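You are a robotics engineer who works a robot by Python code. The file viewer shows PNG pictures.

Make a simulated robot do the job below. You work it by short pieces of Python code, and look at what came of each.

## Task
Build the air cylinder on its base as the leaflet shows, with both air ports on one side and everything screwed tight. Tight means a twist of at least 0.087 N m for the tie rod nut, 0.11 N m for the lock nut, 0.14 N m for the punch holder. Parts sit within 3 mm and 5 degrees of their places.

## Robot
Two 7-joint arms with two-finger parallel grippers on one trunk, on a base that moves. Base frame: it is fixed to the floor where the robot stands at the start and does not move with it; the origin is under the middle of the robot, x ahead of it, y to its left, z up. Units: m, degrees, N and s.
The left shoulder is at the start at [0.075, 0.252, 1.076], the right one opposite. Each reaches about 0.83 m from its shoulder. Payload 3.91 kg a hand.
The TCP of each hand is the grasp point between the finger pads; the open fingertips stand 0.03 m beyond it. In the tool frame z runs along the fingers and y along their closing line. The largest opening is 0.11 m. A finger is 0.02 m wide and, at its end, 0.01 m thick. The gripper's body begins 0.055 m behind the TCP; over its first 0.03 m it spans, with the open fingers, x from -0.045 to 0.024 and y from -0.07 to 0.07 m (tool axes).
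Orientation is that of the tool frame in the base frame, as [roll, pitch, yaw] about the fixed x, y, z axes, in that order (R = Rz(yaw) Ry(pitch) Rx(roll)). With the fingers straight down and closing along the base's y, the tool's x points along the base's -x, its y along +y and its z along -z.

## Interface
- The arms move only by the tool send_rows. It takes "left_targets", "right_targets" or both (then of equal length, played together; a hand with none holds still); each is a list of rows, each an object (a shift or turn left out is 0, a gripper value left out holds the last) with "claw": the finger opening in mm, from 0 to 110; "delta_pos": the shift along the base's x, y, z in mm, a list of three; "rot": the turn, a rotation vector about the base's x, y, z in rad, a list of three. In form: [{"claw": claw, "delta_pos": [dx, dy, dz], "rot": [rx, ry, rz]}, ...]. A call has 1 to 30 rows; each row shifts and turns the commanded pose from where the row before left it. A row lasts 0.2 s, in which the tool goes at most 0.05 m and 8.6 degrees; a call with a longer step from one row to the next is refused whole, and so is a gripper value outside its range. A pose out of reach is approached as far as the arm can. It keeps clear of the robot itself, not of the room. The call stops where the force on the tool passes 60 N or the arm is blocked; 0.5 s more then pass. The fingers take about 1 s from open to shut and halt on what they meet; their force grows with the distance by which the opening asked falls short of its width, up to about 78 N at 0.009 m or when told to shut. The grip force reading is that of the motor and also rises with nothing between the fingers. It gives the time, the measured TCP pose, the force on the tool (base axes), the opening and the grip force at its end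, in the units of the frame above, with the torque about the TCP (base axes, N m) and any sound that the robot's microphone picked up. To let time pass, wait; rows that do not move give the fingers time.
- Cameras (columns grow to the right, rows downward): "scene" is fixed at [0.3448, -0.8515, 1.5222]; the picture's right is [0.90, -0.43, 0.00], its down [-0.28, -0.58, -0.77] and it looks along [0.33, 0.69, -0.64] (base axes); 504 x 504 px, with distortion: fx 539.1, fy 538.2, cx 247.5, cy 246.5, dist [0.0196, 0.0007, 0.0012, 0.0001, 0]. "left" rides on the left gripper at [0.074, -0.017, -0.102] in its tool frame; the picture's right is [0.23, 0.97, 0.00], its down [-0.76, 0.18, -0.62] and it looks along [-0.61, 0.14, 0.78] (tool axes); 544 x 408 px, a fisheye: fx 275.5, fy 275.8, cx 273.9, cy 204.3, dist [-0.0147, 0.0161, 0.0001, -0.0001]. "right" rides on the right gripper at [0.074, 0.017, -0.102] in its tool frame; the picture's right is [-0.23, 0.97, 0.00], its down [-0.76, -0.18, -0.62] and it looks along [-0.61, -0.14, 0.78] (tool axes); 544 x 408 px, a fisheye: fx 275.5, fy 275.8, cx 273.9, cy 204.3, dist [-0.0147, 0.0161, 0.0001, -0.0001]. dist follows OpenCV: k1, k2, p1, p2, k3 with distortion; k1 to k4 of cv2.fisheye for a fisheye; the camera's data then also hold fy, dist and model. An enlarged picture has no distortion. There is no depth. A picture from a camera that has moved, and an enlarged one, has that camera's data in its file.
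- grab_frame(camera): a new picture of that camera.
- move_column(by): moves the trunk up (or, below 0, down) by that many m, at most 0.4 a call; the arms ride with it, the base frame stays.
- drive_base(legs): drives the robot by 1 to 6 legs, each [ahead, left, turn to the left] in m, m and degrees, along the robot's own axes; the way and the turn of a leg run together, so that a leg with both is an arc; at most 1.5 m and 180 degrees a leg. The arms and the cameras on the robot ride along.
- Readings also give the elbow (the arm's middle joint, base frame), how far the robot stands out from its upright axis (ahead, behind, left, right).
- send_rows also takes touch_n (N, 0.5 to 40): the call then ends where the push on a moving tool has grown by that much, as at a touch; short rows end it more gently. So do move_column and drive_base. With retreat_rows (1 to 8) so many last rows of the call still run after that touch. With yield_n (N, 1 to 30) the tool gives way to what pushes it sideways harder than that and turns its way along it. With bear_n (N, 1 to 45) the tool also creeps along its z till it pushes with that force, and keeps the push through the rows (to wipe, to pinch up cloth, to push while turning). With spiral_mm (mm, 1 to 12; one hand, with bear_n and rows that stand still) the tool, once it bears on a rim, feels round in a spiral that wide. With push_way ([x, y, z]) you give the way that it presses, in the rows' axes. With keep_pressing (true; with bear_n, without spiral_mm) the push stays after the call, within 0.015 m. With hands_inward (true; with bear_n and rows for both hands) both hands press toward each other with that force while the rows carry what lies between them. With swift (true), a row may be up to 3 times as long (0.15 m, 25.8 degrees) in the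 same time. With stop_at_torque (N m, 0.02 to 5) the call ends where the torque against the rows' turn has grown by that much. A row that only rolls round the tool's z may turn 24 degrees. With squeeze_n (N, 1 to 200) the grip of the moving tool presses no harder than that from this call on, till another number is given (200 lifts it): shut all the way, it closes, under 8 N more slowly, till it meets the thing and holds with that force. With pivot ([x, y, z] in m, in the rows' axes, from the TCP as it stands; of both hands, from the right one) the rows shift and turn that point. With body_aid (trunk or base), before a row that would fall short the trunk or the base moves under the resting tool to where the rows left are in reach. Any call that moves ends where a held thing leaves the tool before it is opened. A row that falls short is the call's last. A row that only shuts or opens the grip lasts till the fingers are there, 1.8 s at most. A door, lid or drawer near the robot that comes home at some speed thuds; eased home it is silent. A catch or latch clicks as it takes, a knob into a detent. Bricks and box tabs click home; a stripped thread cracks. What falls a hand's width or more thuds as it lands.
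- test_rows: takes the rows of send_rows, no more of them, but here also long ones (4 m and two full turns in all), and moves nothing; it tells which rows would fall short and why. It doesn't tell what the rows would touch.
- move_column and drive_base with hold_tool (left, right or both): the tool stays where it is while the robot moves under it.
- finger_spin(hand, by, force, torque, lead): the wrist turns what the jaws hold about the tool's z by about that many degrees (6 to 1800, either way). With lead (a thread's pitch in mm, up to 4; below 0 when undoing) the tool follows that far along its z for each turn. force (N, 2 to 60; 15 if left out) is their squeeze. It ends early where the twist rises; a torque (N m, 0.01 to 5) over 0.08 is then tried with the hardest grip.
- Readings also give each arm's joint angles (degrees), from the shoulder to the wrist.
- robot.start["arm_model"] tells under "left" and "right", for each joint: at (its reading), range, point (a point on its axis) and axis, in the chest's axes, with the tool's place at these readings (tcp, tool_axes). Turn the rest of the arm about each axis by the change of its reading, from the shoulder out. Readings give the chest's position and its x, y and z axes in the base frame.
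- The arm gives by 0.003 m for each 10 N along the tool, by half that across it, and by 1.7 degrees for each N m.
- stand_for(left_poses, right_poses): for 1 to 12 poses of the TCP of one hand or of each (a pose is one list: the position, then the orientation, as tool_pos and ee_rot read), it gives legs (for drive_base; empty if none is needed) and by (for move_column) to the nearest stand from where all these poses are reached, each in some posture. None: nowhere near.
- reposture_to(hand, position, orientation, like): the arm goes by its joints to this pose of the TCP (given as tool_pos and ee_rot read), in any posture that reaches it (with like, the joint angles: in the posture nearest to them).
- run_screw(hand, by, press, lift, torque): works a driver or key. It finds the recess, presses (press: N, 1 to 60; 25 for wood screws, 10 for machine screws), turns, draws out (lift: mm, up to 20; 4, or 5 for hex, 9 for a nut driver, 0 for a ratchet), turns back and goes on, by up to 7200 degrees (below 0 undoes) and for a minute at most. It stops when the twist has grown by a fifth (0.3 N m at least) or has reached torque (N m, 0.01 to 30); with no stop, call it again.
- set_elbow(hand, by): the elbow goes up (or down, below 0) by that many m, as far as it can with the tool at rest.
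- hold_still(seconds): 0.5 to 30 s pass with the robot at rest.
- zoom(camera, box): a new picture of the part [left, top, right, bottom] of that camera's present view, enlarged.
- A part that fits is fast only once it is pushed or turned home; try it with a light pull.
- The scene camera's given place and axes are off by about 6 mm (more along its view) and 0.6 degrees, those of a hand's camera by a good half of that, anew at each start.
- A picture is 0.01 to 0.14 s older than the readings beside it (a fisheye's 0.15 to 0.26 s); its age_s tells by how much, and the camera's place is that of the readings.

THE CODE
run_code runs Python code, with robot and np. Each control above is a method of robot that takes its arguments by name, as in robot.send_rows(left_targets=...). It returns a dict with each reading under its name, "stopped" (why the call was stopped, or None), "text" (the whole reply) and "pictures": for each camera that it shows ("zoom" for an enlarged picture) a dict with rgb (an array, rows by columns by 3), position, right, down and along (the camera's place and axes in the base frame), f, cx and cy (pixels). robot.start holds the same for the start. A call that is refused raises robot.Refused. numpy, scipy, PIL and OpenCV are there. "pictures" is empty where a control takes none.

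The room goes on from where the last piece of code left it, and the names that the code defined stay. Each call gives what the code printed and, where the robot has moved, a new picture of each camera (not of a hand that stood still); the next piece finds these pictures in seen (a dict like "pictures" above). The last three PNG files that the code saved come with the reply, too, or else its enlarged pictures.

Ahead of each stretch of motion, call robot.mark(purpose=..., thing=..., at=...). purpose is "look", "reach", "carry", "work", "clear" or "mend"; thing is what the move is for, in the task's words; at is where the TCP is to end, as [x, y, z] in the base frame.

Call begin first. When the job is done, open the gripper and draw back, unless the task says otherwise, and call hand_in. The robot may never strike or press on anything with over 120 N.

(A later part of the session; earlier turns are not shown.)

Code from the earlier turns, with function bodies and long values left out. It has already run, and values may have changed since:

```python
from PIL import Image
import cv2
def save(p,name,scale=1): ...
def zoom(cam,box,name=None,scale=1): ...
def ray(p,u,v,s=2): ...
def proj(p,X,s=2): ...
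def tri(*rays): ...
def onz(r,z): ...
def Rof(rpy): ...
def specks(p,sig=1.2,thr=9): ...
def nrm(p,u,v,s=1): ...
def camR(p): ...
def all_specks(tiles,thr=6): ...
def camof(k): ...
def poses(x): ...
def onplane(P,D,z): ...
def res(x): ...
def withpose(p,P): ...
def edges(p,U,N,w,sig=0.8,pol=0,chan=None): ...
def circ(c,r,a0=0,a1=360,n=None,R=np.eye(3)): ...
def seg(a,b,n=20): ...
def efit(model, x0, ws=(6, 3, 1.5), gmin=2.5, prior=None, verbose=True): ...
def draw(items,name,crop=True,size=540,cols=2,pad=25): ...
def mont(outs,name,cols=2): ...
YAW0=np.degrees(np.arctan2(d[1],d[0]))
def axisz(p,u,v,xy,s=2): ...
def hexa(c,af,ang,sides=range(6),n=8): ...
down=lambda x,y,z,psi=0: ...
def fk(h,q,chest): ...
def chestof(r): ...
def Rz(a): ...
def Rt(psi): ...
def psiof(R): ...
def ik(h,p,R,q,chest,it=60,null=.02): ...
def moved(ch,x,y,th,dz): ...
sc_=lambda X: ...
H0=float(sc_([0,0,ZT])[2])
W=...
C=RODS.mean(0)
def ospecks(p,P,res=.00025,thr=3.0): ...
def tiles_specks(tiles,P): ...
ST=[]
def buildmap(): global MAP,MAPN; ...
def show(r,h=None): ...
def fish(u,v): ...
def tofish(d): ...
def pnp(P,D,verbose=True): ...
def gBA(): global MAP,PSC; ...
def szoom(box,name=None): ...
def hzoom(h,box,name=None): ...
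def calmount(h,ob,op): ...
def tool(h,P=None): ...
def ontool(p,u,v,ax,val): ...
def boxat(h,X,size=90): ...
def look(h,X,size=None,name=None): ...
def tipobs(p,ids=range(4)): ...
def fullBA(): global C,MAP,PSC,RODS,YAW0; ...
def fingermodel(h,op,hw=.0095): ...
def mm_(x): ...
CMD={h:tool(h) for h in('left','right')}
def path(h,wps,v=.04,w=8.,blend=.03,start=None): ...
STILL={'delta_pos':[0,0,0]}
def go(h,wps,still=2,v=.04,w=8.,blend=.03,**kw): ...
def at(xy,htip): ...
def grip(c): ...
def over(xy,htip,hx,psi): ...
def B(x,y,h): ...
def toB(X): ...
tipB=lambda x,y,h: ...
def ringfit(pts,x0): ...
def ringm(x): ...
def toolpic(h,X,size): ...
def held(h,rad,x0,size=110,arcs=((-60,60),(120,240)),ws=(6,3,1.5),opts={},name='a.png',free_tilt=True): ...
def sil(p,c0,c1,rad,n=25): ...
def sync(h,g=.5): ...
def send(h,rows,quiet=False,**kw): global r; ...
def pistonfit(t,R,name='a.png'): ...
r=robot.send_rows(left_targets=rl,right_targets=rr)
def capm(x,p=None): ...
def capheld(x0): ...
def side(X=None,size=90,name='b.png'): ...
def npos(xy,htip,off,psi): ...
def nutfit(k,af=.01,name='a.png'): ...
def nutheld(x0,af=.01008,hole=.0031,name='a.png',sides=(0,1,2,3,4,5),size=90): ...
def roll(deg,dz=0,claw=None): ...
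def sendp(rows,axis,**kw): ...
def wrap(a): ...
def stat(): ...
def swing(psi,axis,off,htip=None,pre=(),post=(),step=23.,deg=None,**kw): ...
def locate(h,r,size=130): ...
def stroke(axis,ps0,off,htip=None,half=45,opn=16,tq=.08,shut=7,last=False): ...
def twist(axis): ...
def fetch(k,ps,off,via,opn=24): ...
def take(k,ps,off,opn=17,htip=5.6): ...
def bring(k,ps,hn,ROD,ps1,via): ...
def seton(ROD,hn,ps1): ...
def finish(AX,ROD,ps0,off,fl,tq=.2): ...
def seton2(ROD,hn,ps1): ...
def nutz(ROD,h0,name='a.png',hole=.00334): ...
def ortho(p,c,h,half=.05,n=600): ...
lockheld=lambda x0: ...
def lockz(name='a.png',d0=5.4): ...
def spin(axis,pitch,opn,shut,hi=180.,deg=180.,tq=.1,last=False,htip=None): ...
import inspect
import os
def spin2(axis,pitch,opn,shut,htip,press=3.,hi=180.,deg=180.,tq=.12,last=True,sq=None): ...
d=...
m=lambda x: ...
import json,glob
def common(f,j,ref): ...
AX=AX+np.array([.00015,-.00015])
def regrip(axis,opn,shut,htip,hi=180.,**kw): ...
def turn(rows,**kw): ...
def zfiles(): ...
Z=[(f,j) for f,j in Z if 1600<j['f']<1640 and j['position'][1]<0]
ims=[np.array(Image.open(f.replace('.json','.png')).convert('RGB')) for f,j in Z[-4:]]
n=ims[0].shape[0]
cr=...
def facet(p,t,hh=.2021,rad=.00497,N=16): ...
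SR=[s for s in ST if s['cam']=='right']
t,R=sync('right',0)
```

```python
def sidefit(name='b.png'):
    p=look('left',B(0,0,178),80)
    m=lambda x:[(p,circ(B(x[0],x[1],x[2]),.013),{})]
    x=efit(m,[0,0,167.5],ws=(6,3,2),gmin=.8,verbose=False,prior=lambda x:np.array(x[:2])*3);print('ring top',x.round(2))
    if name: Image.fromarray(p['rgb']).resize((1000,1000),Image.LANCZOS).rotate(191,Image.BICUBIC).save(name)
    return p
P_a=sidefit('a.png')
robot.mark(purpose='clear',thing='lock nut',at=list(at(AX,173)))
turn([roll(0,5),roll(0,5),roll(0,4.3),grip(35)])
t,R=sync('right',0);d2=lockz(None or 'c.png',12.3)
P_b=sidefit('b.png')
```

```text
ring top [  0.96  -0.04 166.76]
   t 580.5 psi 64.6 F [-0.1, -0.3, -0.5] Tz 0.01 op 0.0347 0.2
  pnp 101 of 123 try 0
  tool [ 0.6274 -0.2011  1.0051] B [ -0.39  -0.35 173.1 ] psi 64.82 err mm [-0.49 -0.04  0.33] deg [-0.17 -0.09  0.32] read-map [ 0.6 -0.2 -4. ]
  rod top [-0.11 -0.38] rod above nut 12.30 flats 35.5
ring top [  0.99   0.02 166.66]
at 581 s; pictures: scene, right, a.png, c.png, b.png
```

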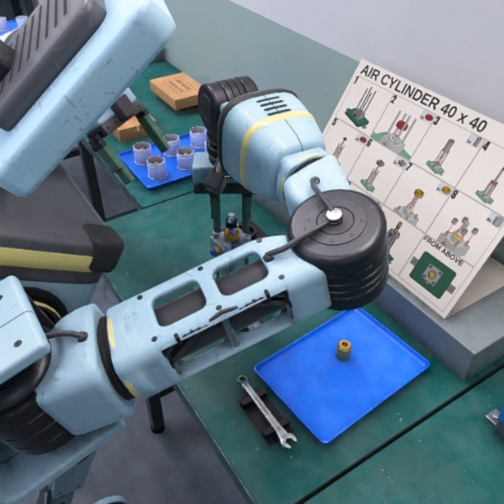

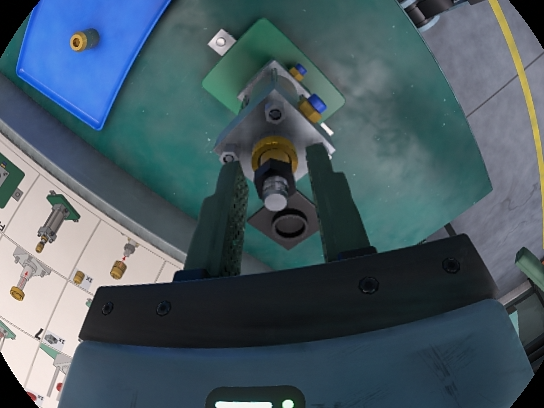

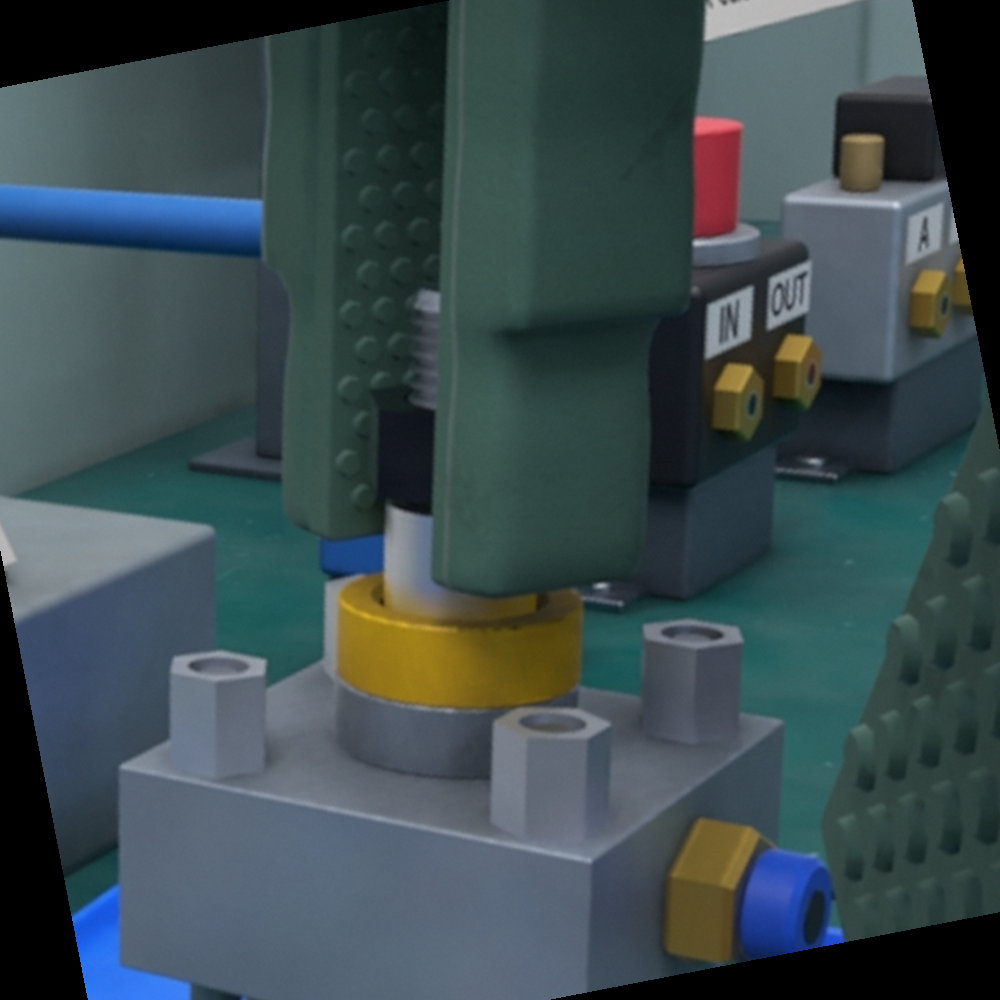

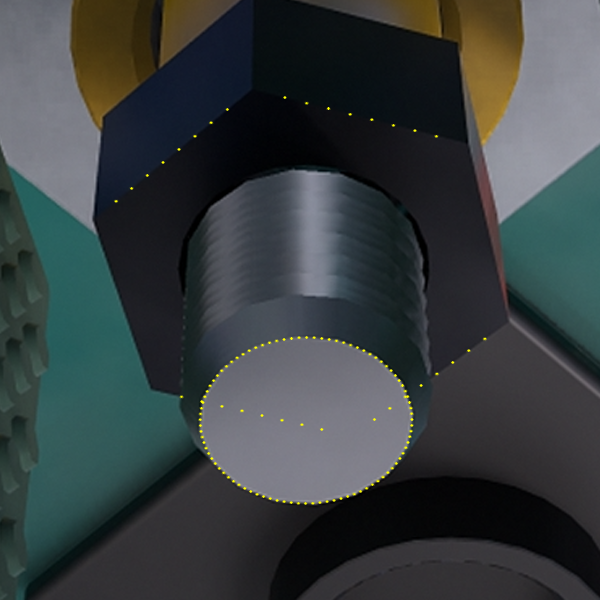

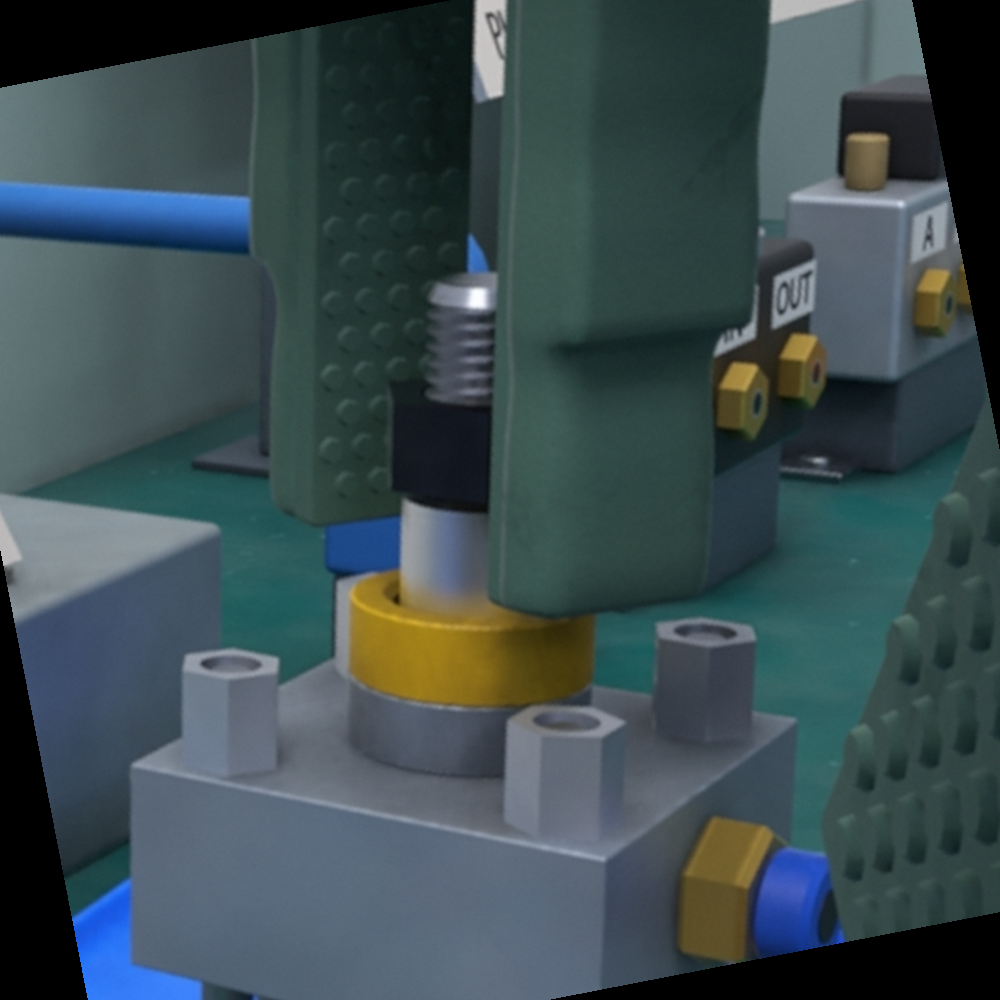

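```python
sync('right',.6)
robot.mark(purpose='reach',thing='yellow ring',at=list(at(C,160.3)))
go('right',[(at(C,169),YAW0+90,None),(at(C,160.3),None,None)],still=2,v=.01,w=8,blend=.002)
t,R=sync('right',.6)
p=look('right',B(0,0,167),90)
m=lambda x:[(p,circ(B(x[0],x[1],167),.013,YAW0+90+120,YAW0+90+240),{})]
x=efit(m,[0,0],ws=(8,4,2),gmin=.8);print(x);draw(m(x),'a.png',size=700,pad=100)
sidefit();
```

```text
pnp 94 of 113 try 0
  tool [ 0.6274 -0.2011  1.0051] B [ -0.37  -0.33 173.1 ] psi 64.83 err mm [-0.47 -0.02  0.33] deg [-0.17 -0.09  0.33] read-map [ 0.6 -0.2 -4. ]
right t 582.2 [0.6274, -0.2006, 0.9887] [179.8, -0.1, -82.9] F [-0.1, -0.5, 0.3] T [0.02, 0.03, -0.01] op 0.0347 0.0 q [134.2, 18.7, -86.1, 104.0, 103.7, -94.8, -3.4]
  pnp 103 of 118 try 0
  tool [ 0.627  -0.2012  0.9921] B [ -0.81  -0.4  160.09] psi 97.15 err mm [-0.75 -0.5  -0.21] deg [-0.02  0.05 -0.21] read-map [ 0.4  0.6 -3.4]
   n 28 of 30 med px 0.25
[-0.0404  0.0929]
ring top [ -0.18   0.02 166.84]
at 582 s; pictures: scene, right, a.png, b.png
```

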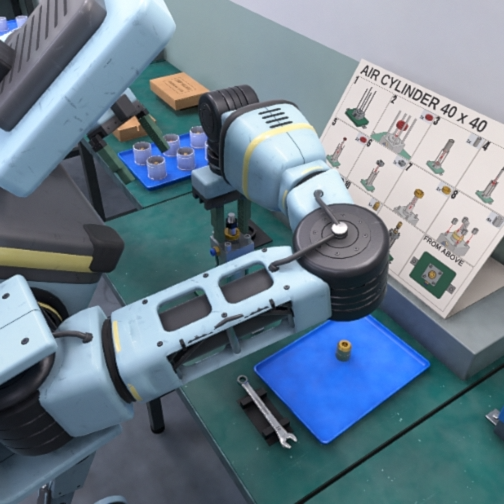

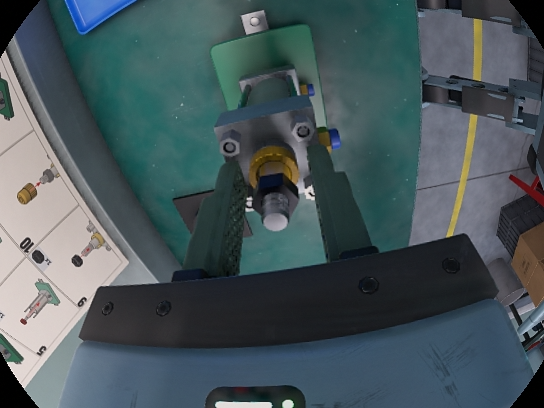

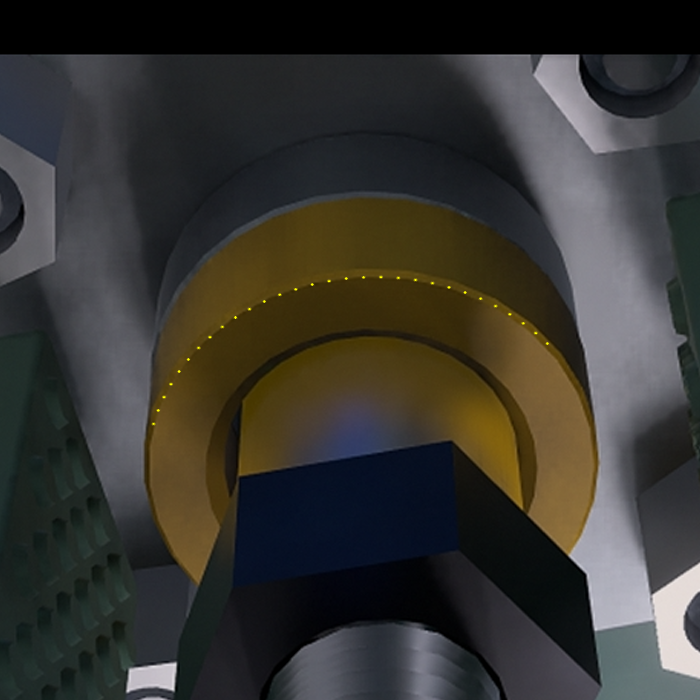

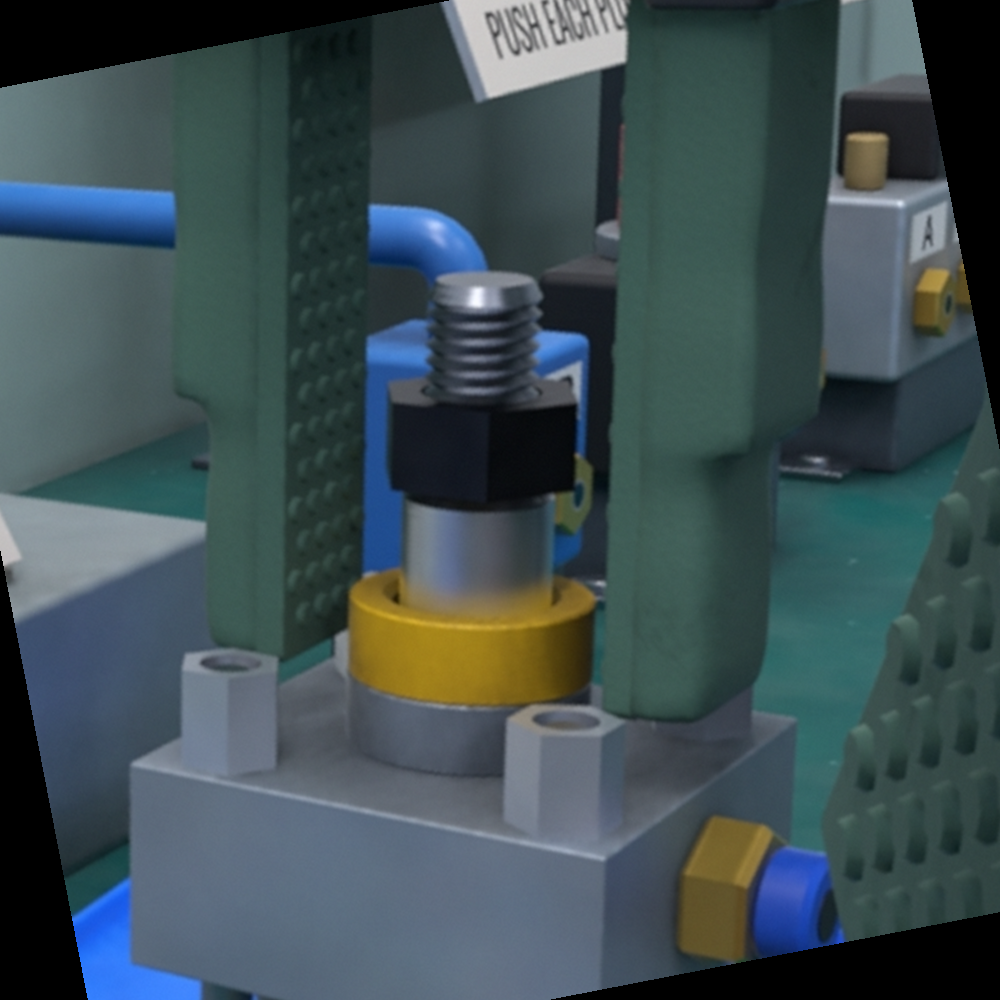

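```python
robot.mark(purpose='work',thing='yellow ring',at=list(at(C,160.3)))
dd=(at(C,160.6)-t)*1000
turn([{'delta_pos':[float(v) for v in dd]},grip(21)],squeeze_n=22);CMD['right']=(at(C,160.6),CMD['right'][1])
turn([roll(0,-1.5),roll(0,-1.5)])
turn([roll(0,2.2),roll(0,2.1),STILL,STILL]);print(r['right_mean force'])
t,R=sync('right',0)
sidefit();
```

```text
t 583.5 psi 97.1 F [-0.1, 0.0, -0.3] Tz 0.01 op 0.0242 21.1
   t 584.1 psi 97.1 F [0.8, -0.2, 7.1] Tz 0.03 op 0.0242 20.4
   t 585.0 psi 97.1 F [-0.4, -1.0, -2.3] Tz -0.05 op 0.0242 20.9
[0.06, 0.02, -2.34]
  pnp 102 of 121 try 0
  tool [ 0.6278 -0.2005  0.9925] B [  0.11   0.17 160.55] psi 97.11 err mm [ 0.09  0.18 -1.35] deg [-0.06  0.04 -0.12] read-map [ 2.2  0.5 -3.1]
ring top [ -0.34   0.01 167.15]
at 585 s; pictures: scene, right, b.png
```

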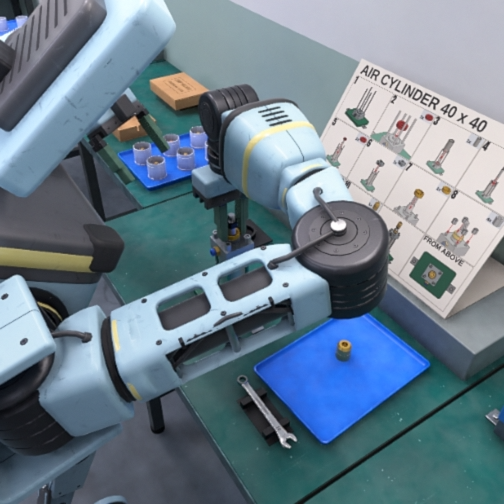

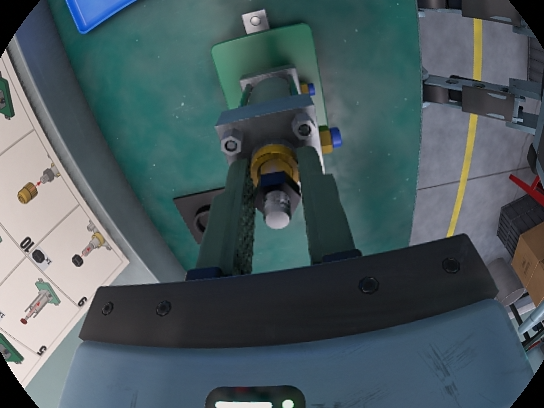

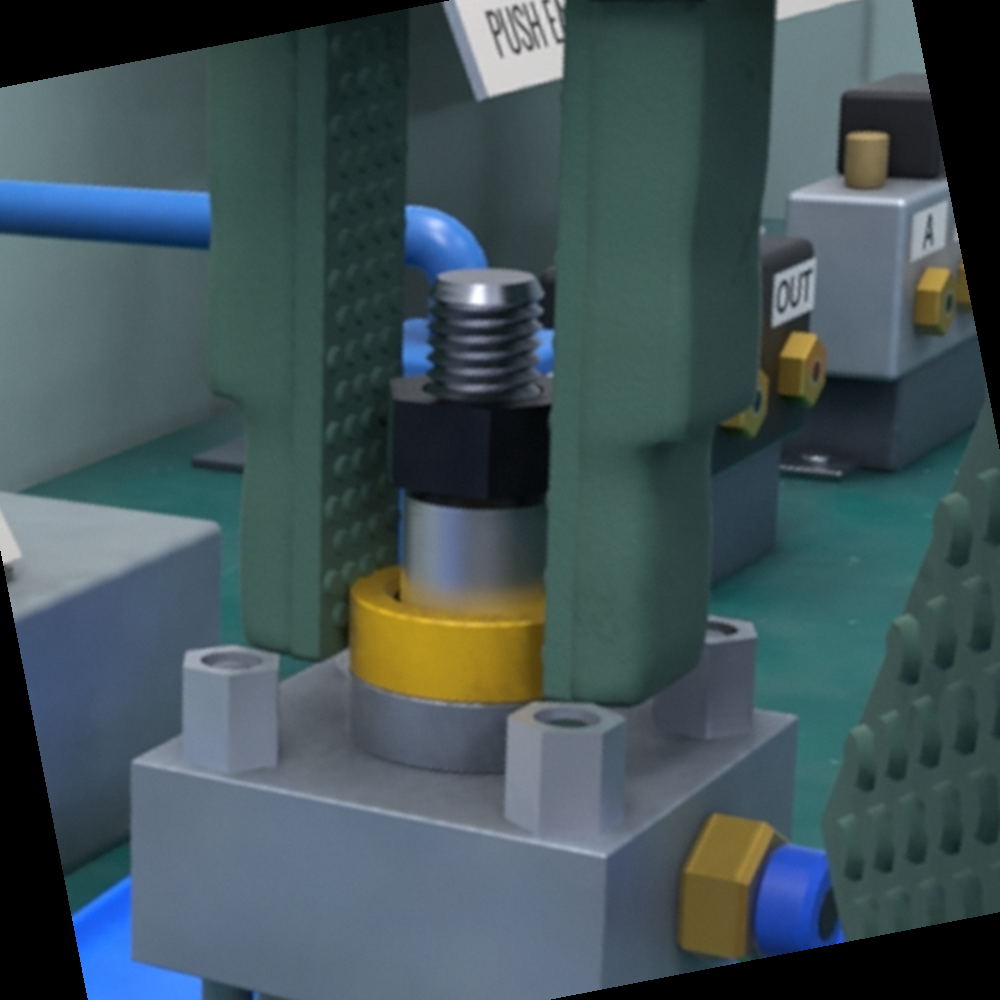

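```python
p=robot.zoom(camera='right',box=[0,150,80,230])['pictures']['zoom'];Image.fromarray(p['rgb']).resize((900,900),Image.LANCZOS).rotate(-120,Image.BICUBIC).save('a.png')
p=look('scene',[*W['punch'][:2],H0+.02],50);Image.fromarray(p['rgb']).resize((800,800),Image.LANCZOS).save('b.png')
print(W['punch'])
```

```text
[ 0.7413 -0.3961  0.836 ]
at 585 s; pictures: a.png, b.png
```

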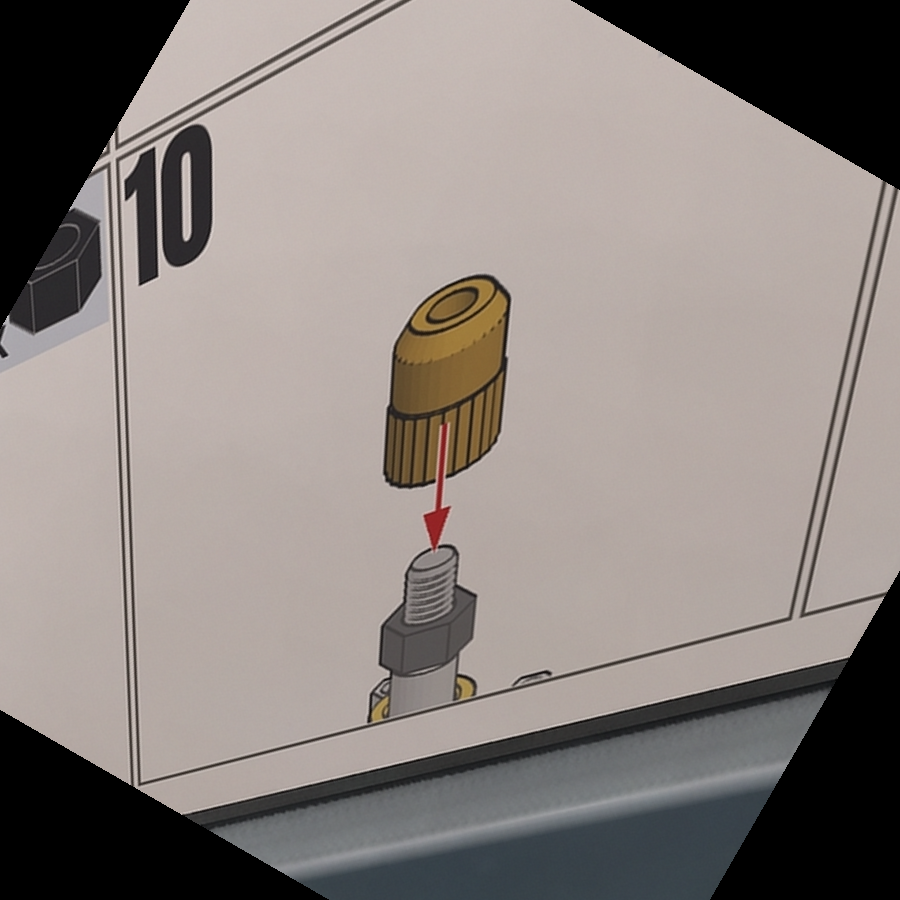

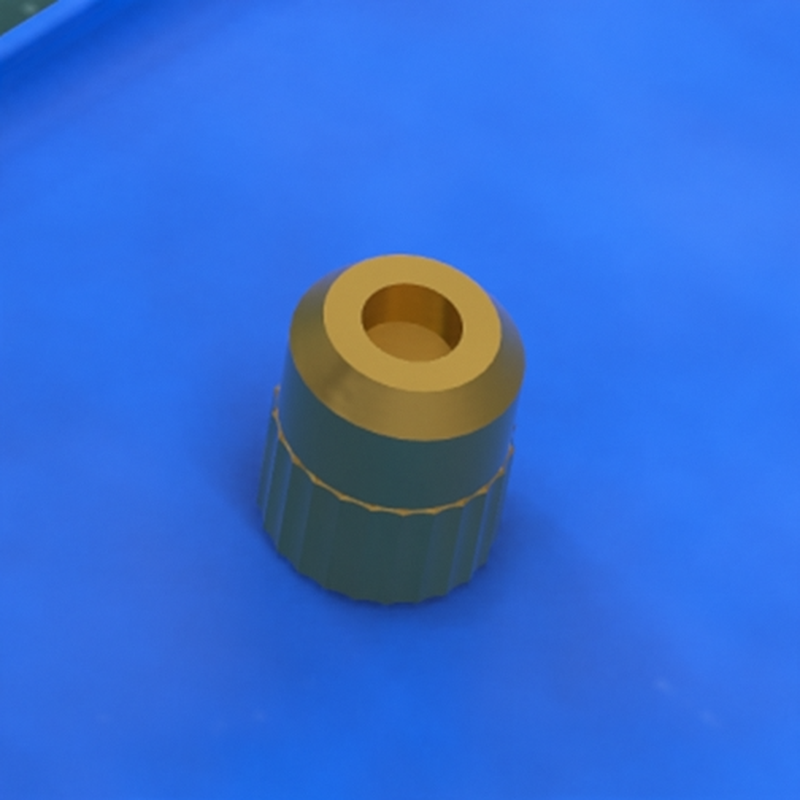

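```python
robot.mark(purpose='clear',thing='yellow ring',at=list(at(C,230)))
turn([roll(0,-1.2),grip(35)])
PW=W['punch'][:2]
robot.mark(purpose='reach',thing='punch holder',at=list(at(PW,7)))
wps=[(at(C,235),None,None),(at((np.array(C[:2])*.3+PW*.7),200),None,42),(at(PW,90),97,None),(at(PW,20),None,None)]
rows,_=path('right',wps,v=.04,w=8,blend=.025);tr=robot.test_rows(right_targets=rows)['text'];print(len(rows),tr[:200]);assert 'every row' in tr
go('right',wps,v=.04,w=8,blend=.025)
t,R=sync('right',.6)
p=look('right',[*PW,H0+.03],110)
m=lambda x:[(p,circ([x[0],x[1],H0+x[2]/1000],.009),{}),(p,circ([x[0],x[1],H0+x[2]/1000],x[3]/1000),{})]
x=efit(m,[*PW,34,5.1],ws=(14,8,4,2),gmin=.8);print(x,(x[:2]-t[:2])*1000);draw(m(x),'a.png',size=700,pad=120)
```

```text
t 585.7 psi 97.1 F [-0.8, 0.4, -0.2] Tz -0.01 op 0.0351 0.0
12 every row is in reach
right t 588.7 [0.7419, -0.3948, 0.8501] [179.8, -0.1, -82.9] F [0.1, 0.7, 0.0] T [0.01, 0.01, 0.03] op 0.0421 0.1 q [118.2, 45.5, -92.0, 100.4, 87.1, -86.4, -34.7]
  pnp 26 of 33 try 0
  tool [ 0.7415 -0.3955  0.8518] B [  87.91 -207.81   19.82] psi 97.12 err mm [ 0.2   0.61 -0.18] deg [-0.05  0.14  0.12] read-map [ 0.4  0.7 -1.7]
   n 180 of 180 med px 0.07
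[ 0.7411 -0.396  34.1136  5.1554] [-0.405  -0.5091]
at 589 s; pictures: scene, right, a.png
```

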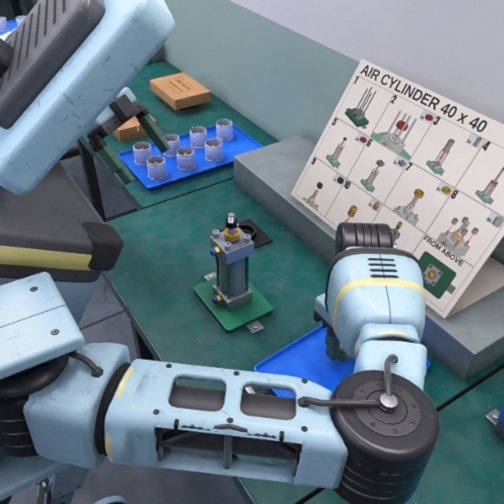

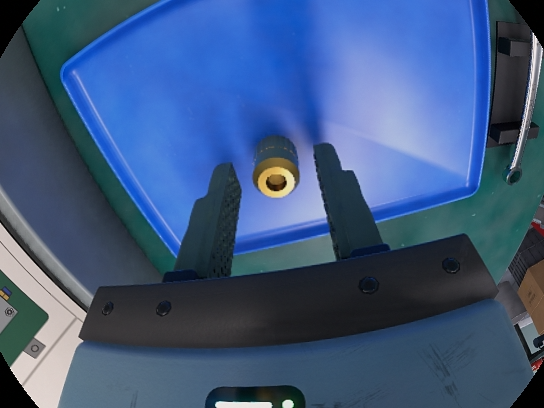

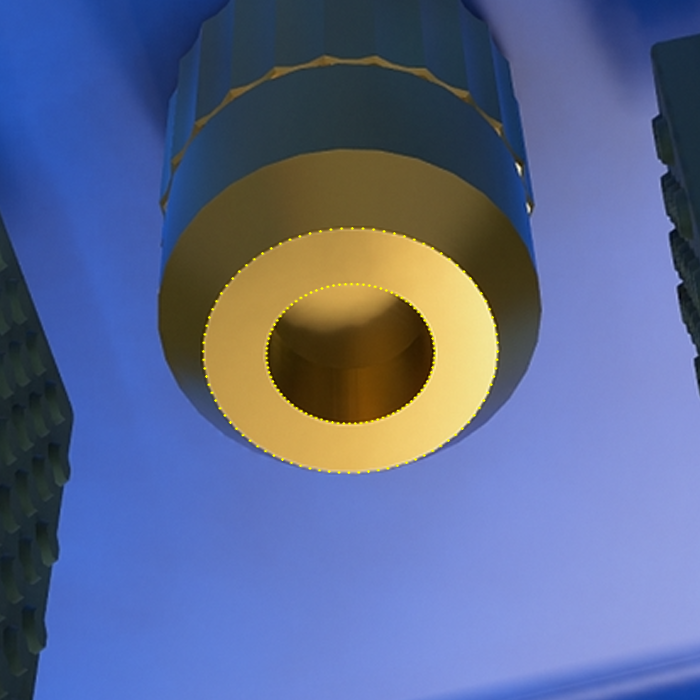

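```python
PW=x[:2].copy();sync('right',.8)
rows,end=path('right',[(at(PW,7.),None,None)],v=.008)
send('right',rows+[grip(19)],squeeze_n=40);CMD['right']=end
robot.mark(purpose='carry',thing='punch holder',at=list(at(C,210)))
go('right',[(at(PW+[-.003,.005],55),101,None)],v=.025)
hx=held('right',.009,[0,0,.003],size=110,arcs=((0,360),),ws=(12,6,3,1.5))
```

```text
pnp 31 of 35 try 0
  tool [ 0.7415 -0.3955  0.8518] B [  87.9  -207.81   19.8 ] psi 97.12 err mm [ 0.08  0.25 -0.08] deg [-0.02  0.06  0.05] read-map [ 0.4  0.7 -1.7]
right t 590.6 [0.7423, -0.3958, 0.8353] [179.8, -0.1, -82.9] F [-1.0, -0.2, 0.5] T [0.04, -0.01, 0.03] op 0.0236 35.9 q [116.9, 45.5, -92.4, 100.2, 86.0, -85.3, -34.8]
right t 591.7 [0.7394, -0.3911, 0.885] [179.7, -0.2, -79.4] F [0.1, 0.2, -0.8] T [0.0, 0.03, -0.03] op 0.0236 35.4 q [122.6, 45.4, -91.2, 101.5, 90.7, -89.7, -37.1]
   n 92 of 90 med px 0.1
  held (tool frame) mm [-0.12  0.01  3.29] tilt [ 0.13 -0.02]
at 592 s; pictures: scene, right, a.png
```

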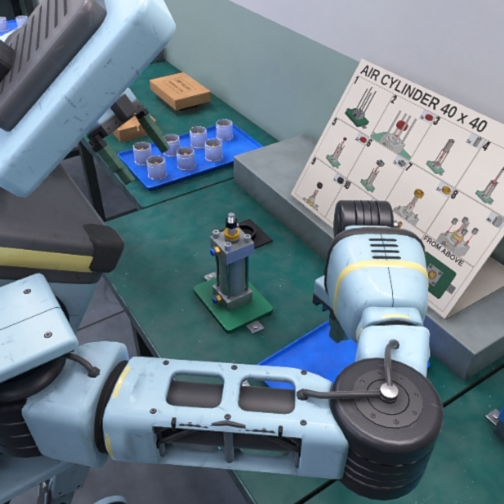

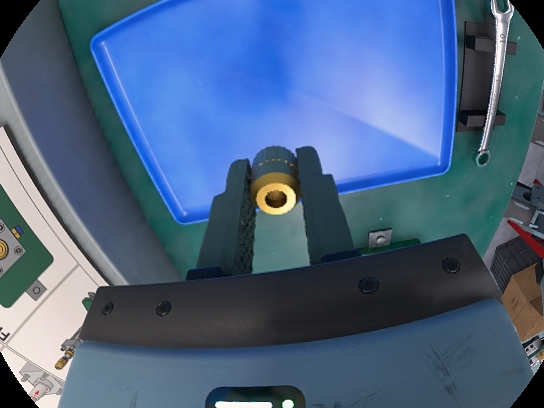

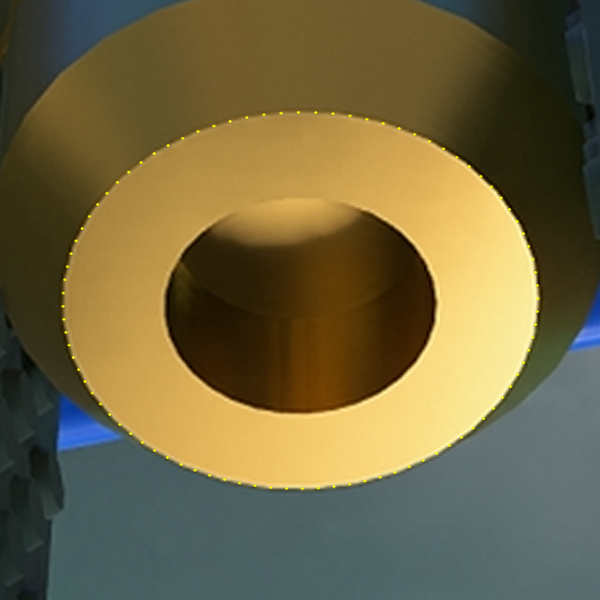

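```python
Cx=np.array(C[:2])
wps=[(at(PW*.65+Cx*.35,235),140,None),(over(Cx,238,hx,180),174,None),(over(Cx,209.5,hx,180),180,None)]
rows,_=path('right',wps,v=.035,w=8,blend=.03);tr=robot.test_rows(right_targets=rows)['text'];print(len(rows),tr[:200]);assert 'every row' in tr
go('right',wps,v=.035,w=8,blend=.03)
t,R=sync('right',.6)
hx=held('right',.009,hx[:3],size=110,arcs=((0,360),),ws=(12,6,3,1.5),name=None)
print('bottom',toB(t+R@(hx[:3]+[0,0,.03])))
side(B(0,0,195),80,'b.png');
```

```text
12 every row is in reach
right t 594.6 [0.6307, -0.2021, 1.039] [179.9, 0.0, -0.1] F [-0.1, 0.0, -0.1] T [0.03, 0.0, 0.01] op 0.0236 35.2 q [137.3, 17.7, -81.7, 100.3, 107.4, -99.9, -87.3]
  pnp 175 of 209 try 0
  tool [ 0.6283 -0.2011  1.0423] B [  0.59  -0.47 210.33] psi 179.84 err mm [ 0.53 -0.4   0.83] deg [-0.07 -0.09 -0.16] read-map [ 2.4 -1.  -3.3]
   n 87 of 90 med px 0.1
  held (tool frame) mm [-0.13  0.01  3.32] tilt [0.18 0.02]
bottom [  0.4997  -0.5126 207.0078]
at 595 s; pictures: scene, right, b.png
```

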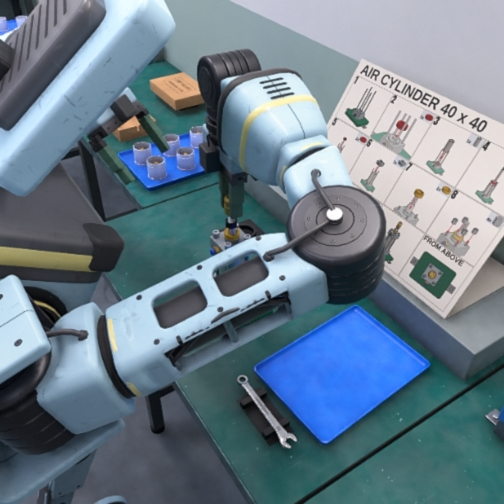

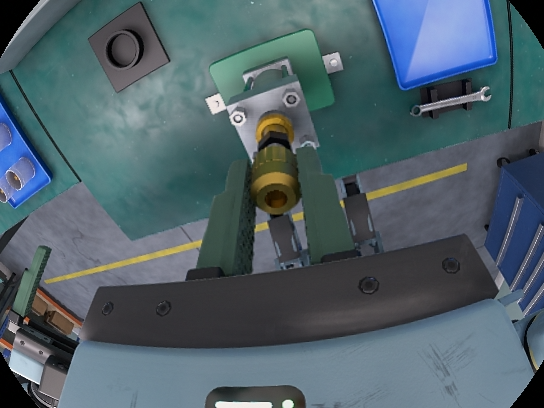

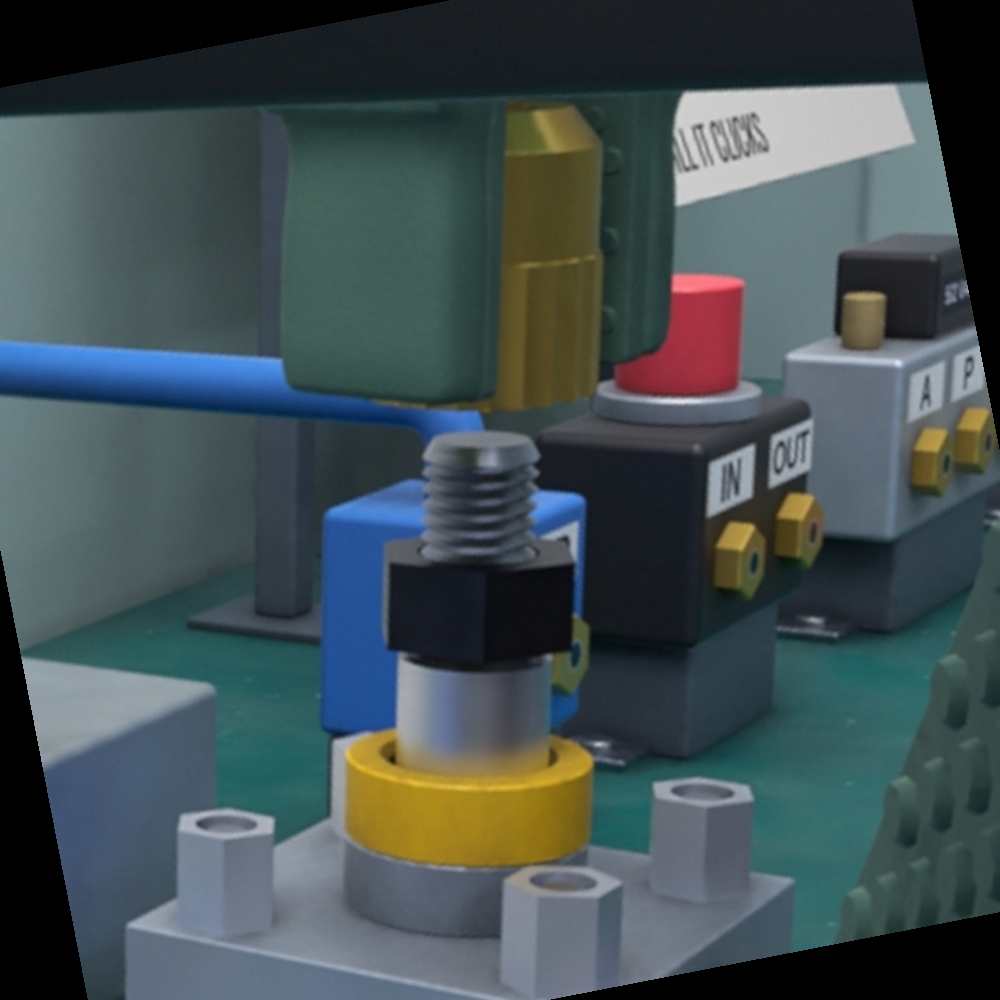

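```python
AXP=B(-.1,-.25,0)[:2]
robot.mark(purpose='carry',thing='punch holder',at=list(at(AXP,200)))
go('right',[(over(AXP,207,hx,180),180,None),(over(AXP,198.3,hx,180),None,None)],v=.002,blend=.001,touch_n=6)
def hold_h(name=None):
    global hx
    t,R=sync('right',0)
    hx=held('right',.009,hx[:3],size=110,arcs=((0,360),),ws=(20,12,6,3,1.5),name=name)
    b=toB(t+R@(hx[:3]+[0,0,.03]));print('  holder bottom',b.round(2));return b[2]
hb=hold_h();side(B(0,0,195),80,'b.png');
```

```text
right t 596.8 [0.6284, -0.2018, 1.0287] [179.9, -0.1, -0.2] F [0.6, -0.9, 0.2] T [-0.02, -0.07, -0.01] op 0.0236 35.5 q [136.3, 18.0, -82.1, 101.4, 106.3, -99.3, -86.7]
STOPPED: stopped in row 8 (right hand): the force on the tool changed by as much as was asked; the commanded pose now lies on the row's line, as far along as the tool got
  pnp 201 of 246 try 0
  tool [ 0.6281 -0.2009  1.0322] B [  0.35  -0.26 200.21] psi 179.78 err mm [0.31 0.03 1.91] deg [-0.03 -0.01 -0.22] read-map [ 0.3 -0.9 -3.5]
   n 88 of 90 med px 0.11
  held (tool frame) mm [-0.1  -0.    3.32] tilt [ 0.11 -0.06]
  holder bottom [  0.26  -0.26 196.88]
at 597 s; pictures: scene, right, b.png
```

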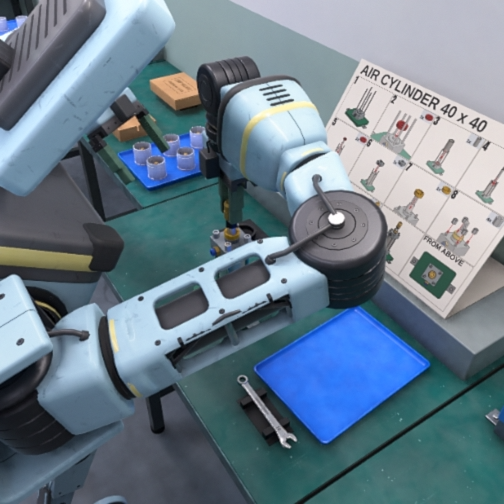

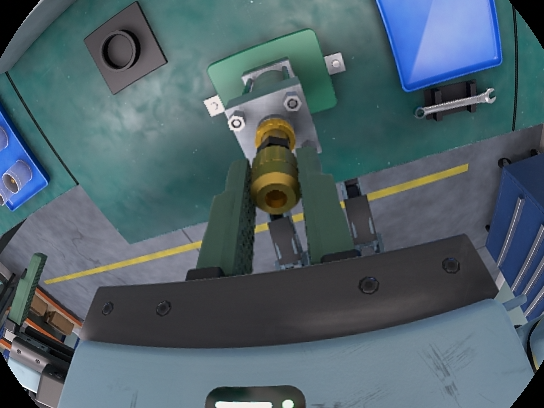

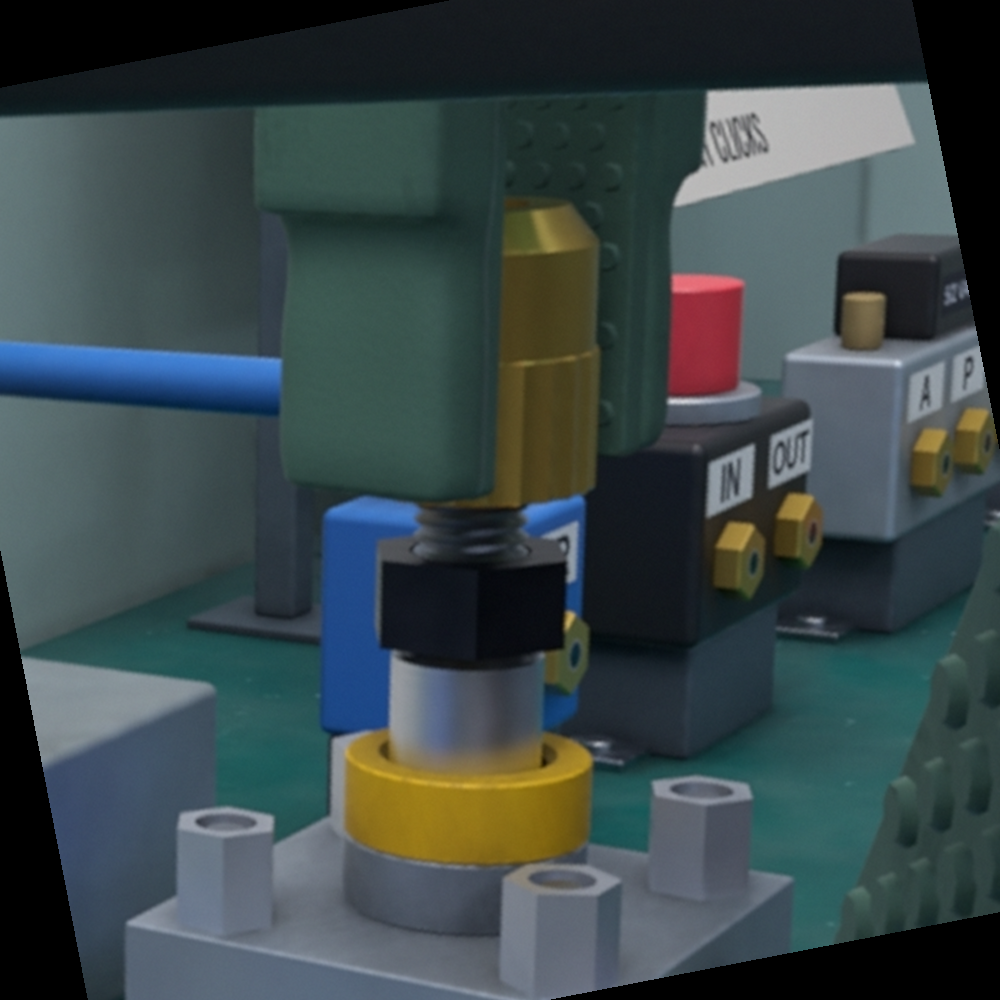

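```python
t,R=tool('right');CMD['right']=(t.copy(),Rt(180)) ;print(toB(t-[0,0,.03]))
robot.mark(purpose='work',thing='punch holder',at=list(at(Cx,193)))
dd=(Cx-t[:2])*1000*.7
turn([{'delta_pos':[float(dd[0]),float(dd[1]),-4.]}]+[roll(-22.5,-.11)]*8+[STILL]*2,stop_at_torque=.12)
hb2=hold_h();print(hb-hb2);side(B(0,0,195),80,'b.png');print(toB(CMD['right'][0]-[0,0,.03]))
```

```text
[  0.3471  -0.261  200.2069]
   t 599.1 psi 0.1 F [1.5, -0.9, 8.3] Tz 0.01 op 0.0234 34.2
  pnp 161 of 176 try 3
  tool [ 0.6272 -0.2007  1.031 ] B [ -0.48   0.02 198.99] psi 1.77 err mm [-0.6   0.02  3.67] deg [ 0.04 -0.34  1.77] read-map [ 1.8 -1.2 -3.1]
   n 90 of 90 med px 0.1
  held (tool frame) mm [-0.33 -0.06  3.12] tilt [0.03 0.14]
  holder bottom [  0.04  -0.07 195.88]
1.005673801886445
[  0.1041  -0.0783 195.3269]
at 599 s; pictures: scene, right, b.png
```

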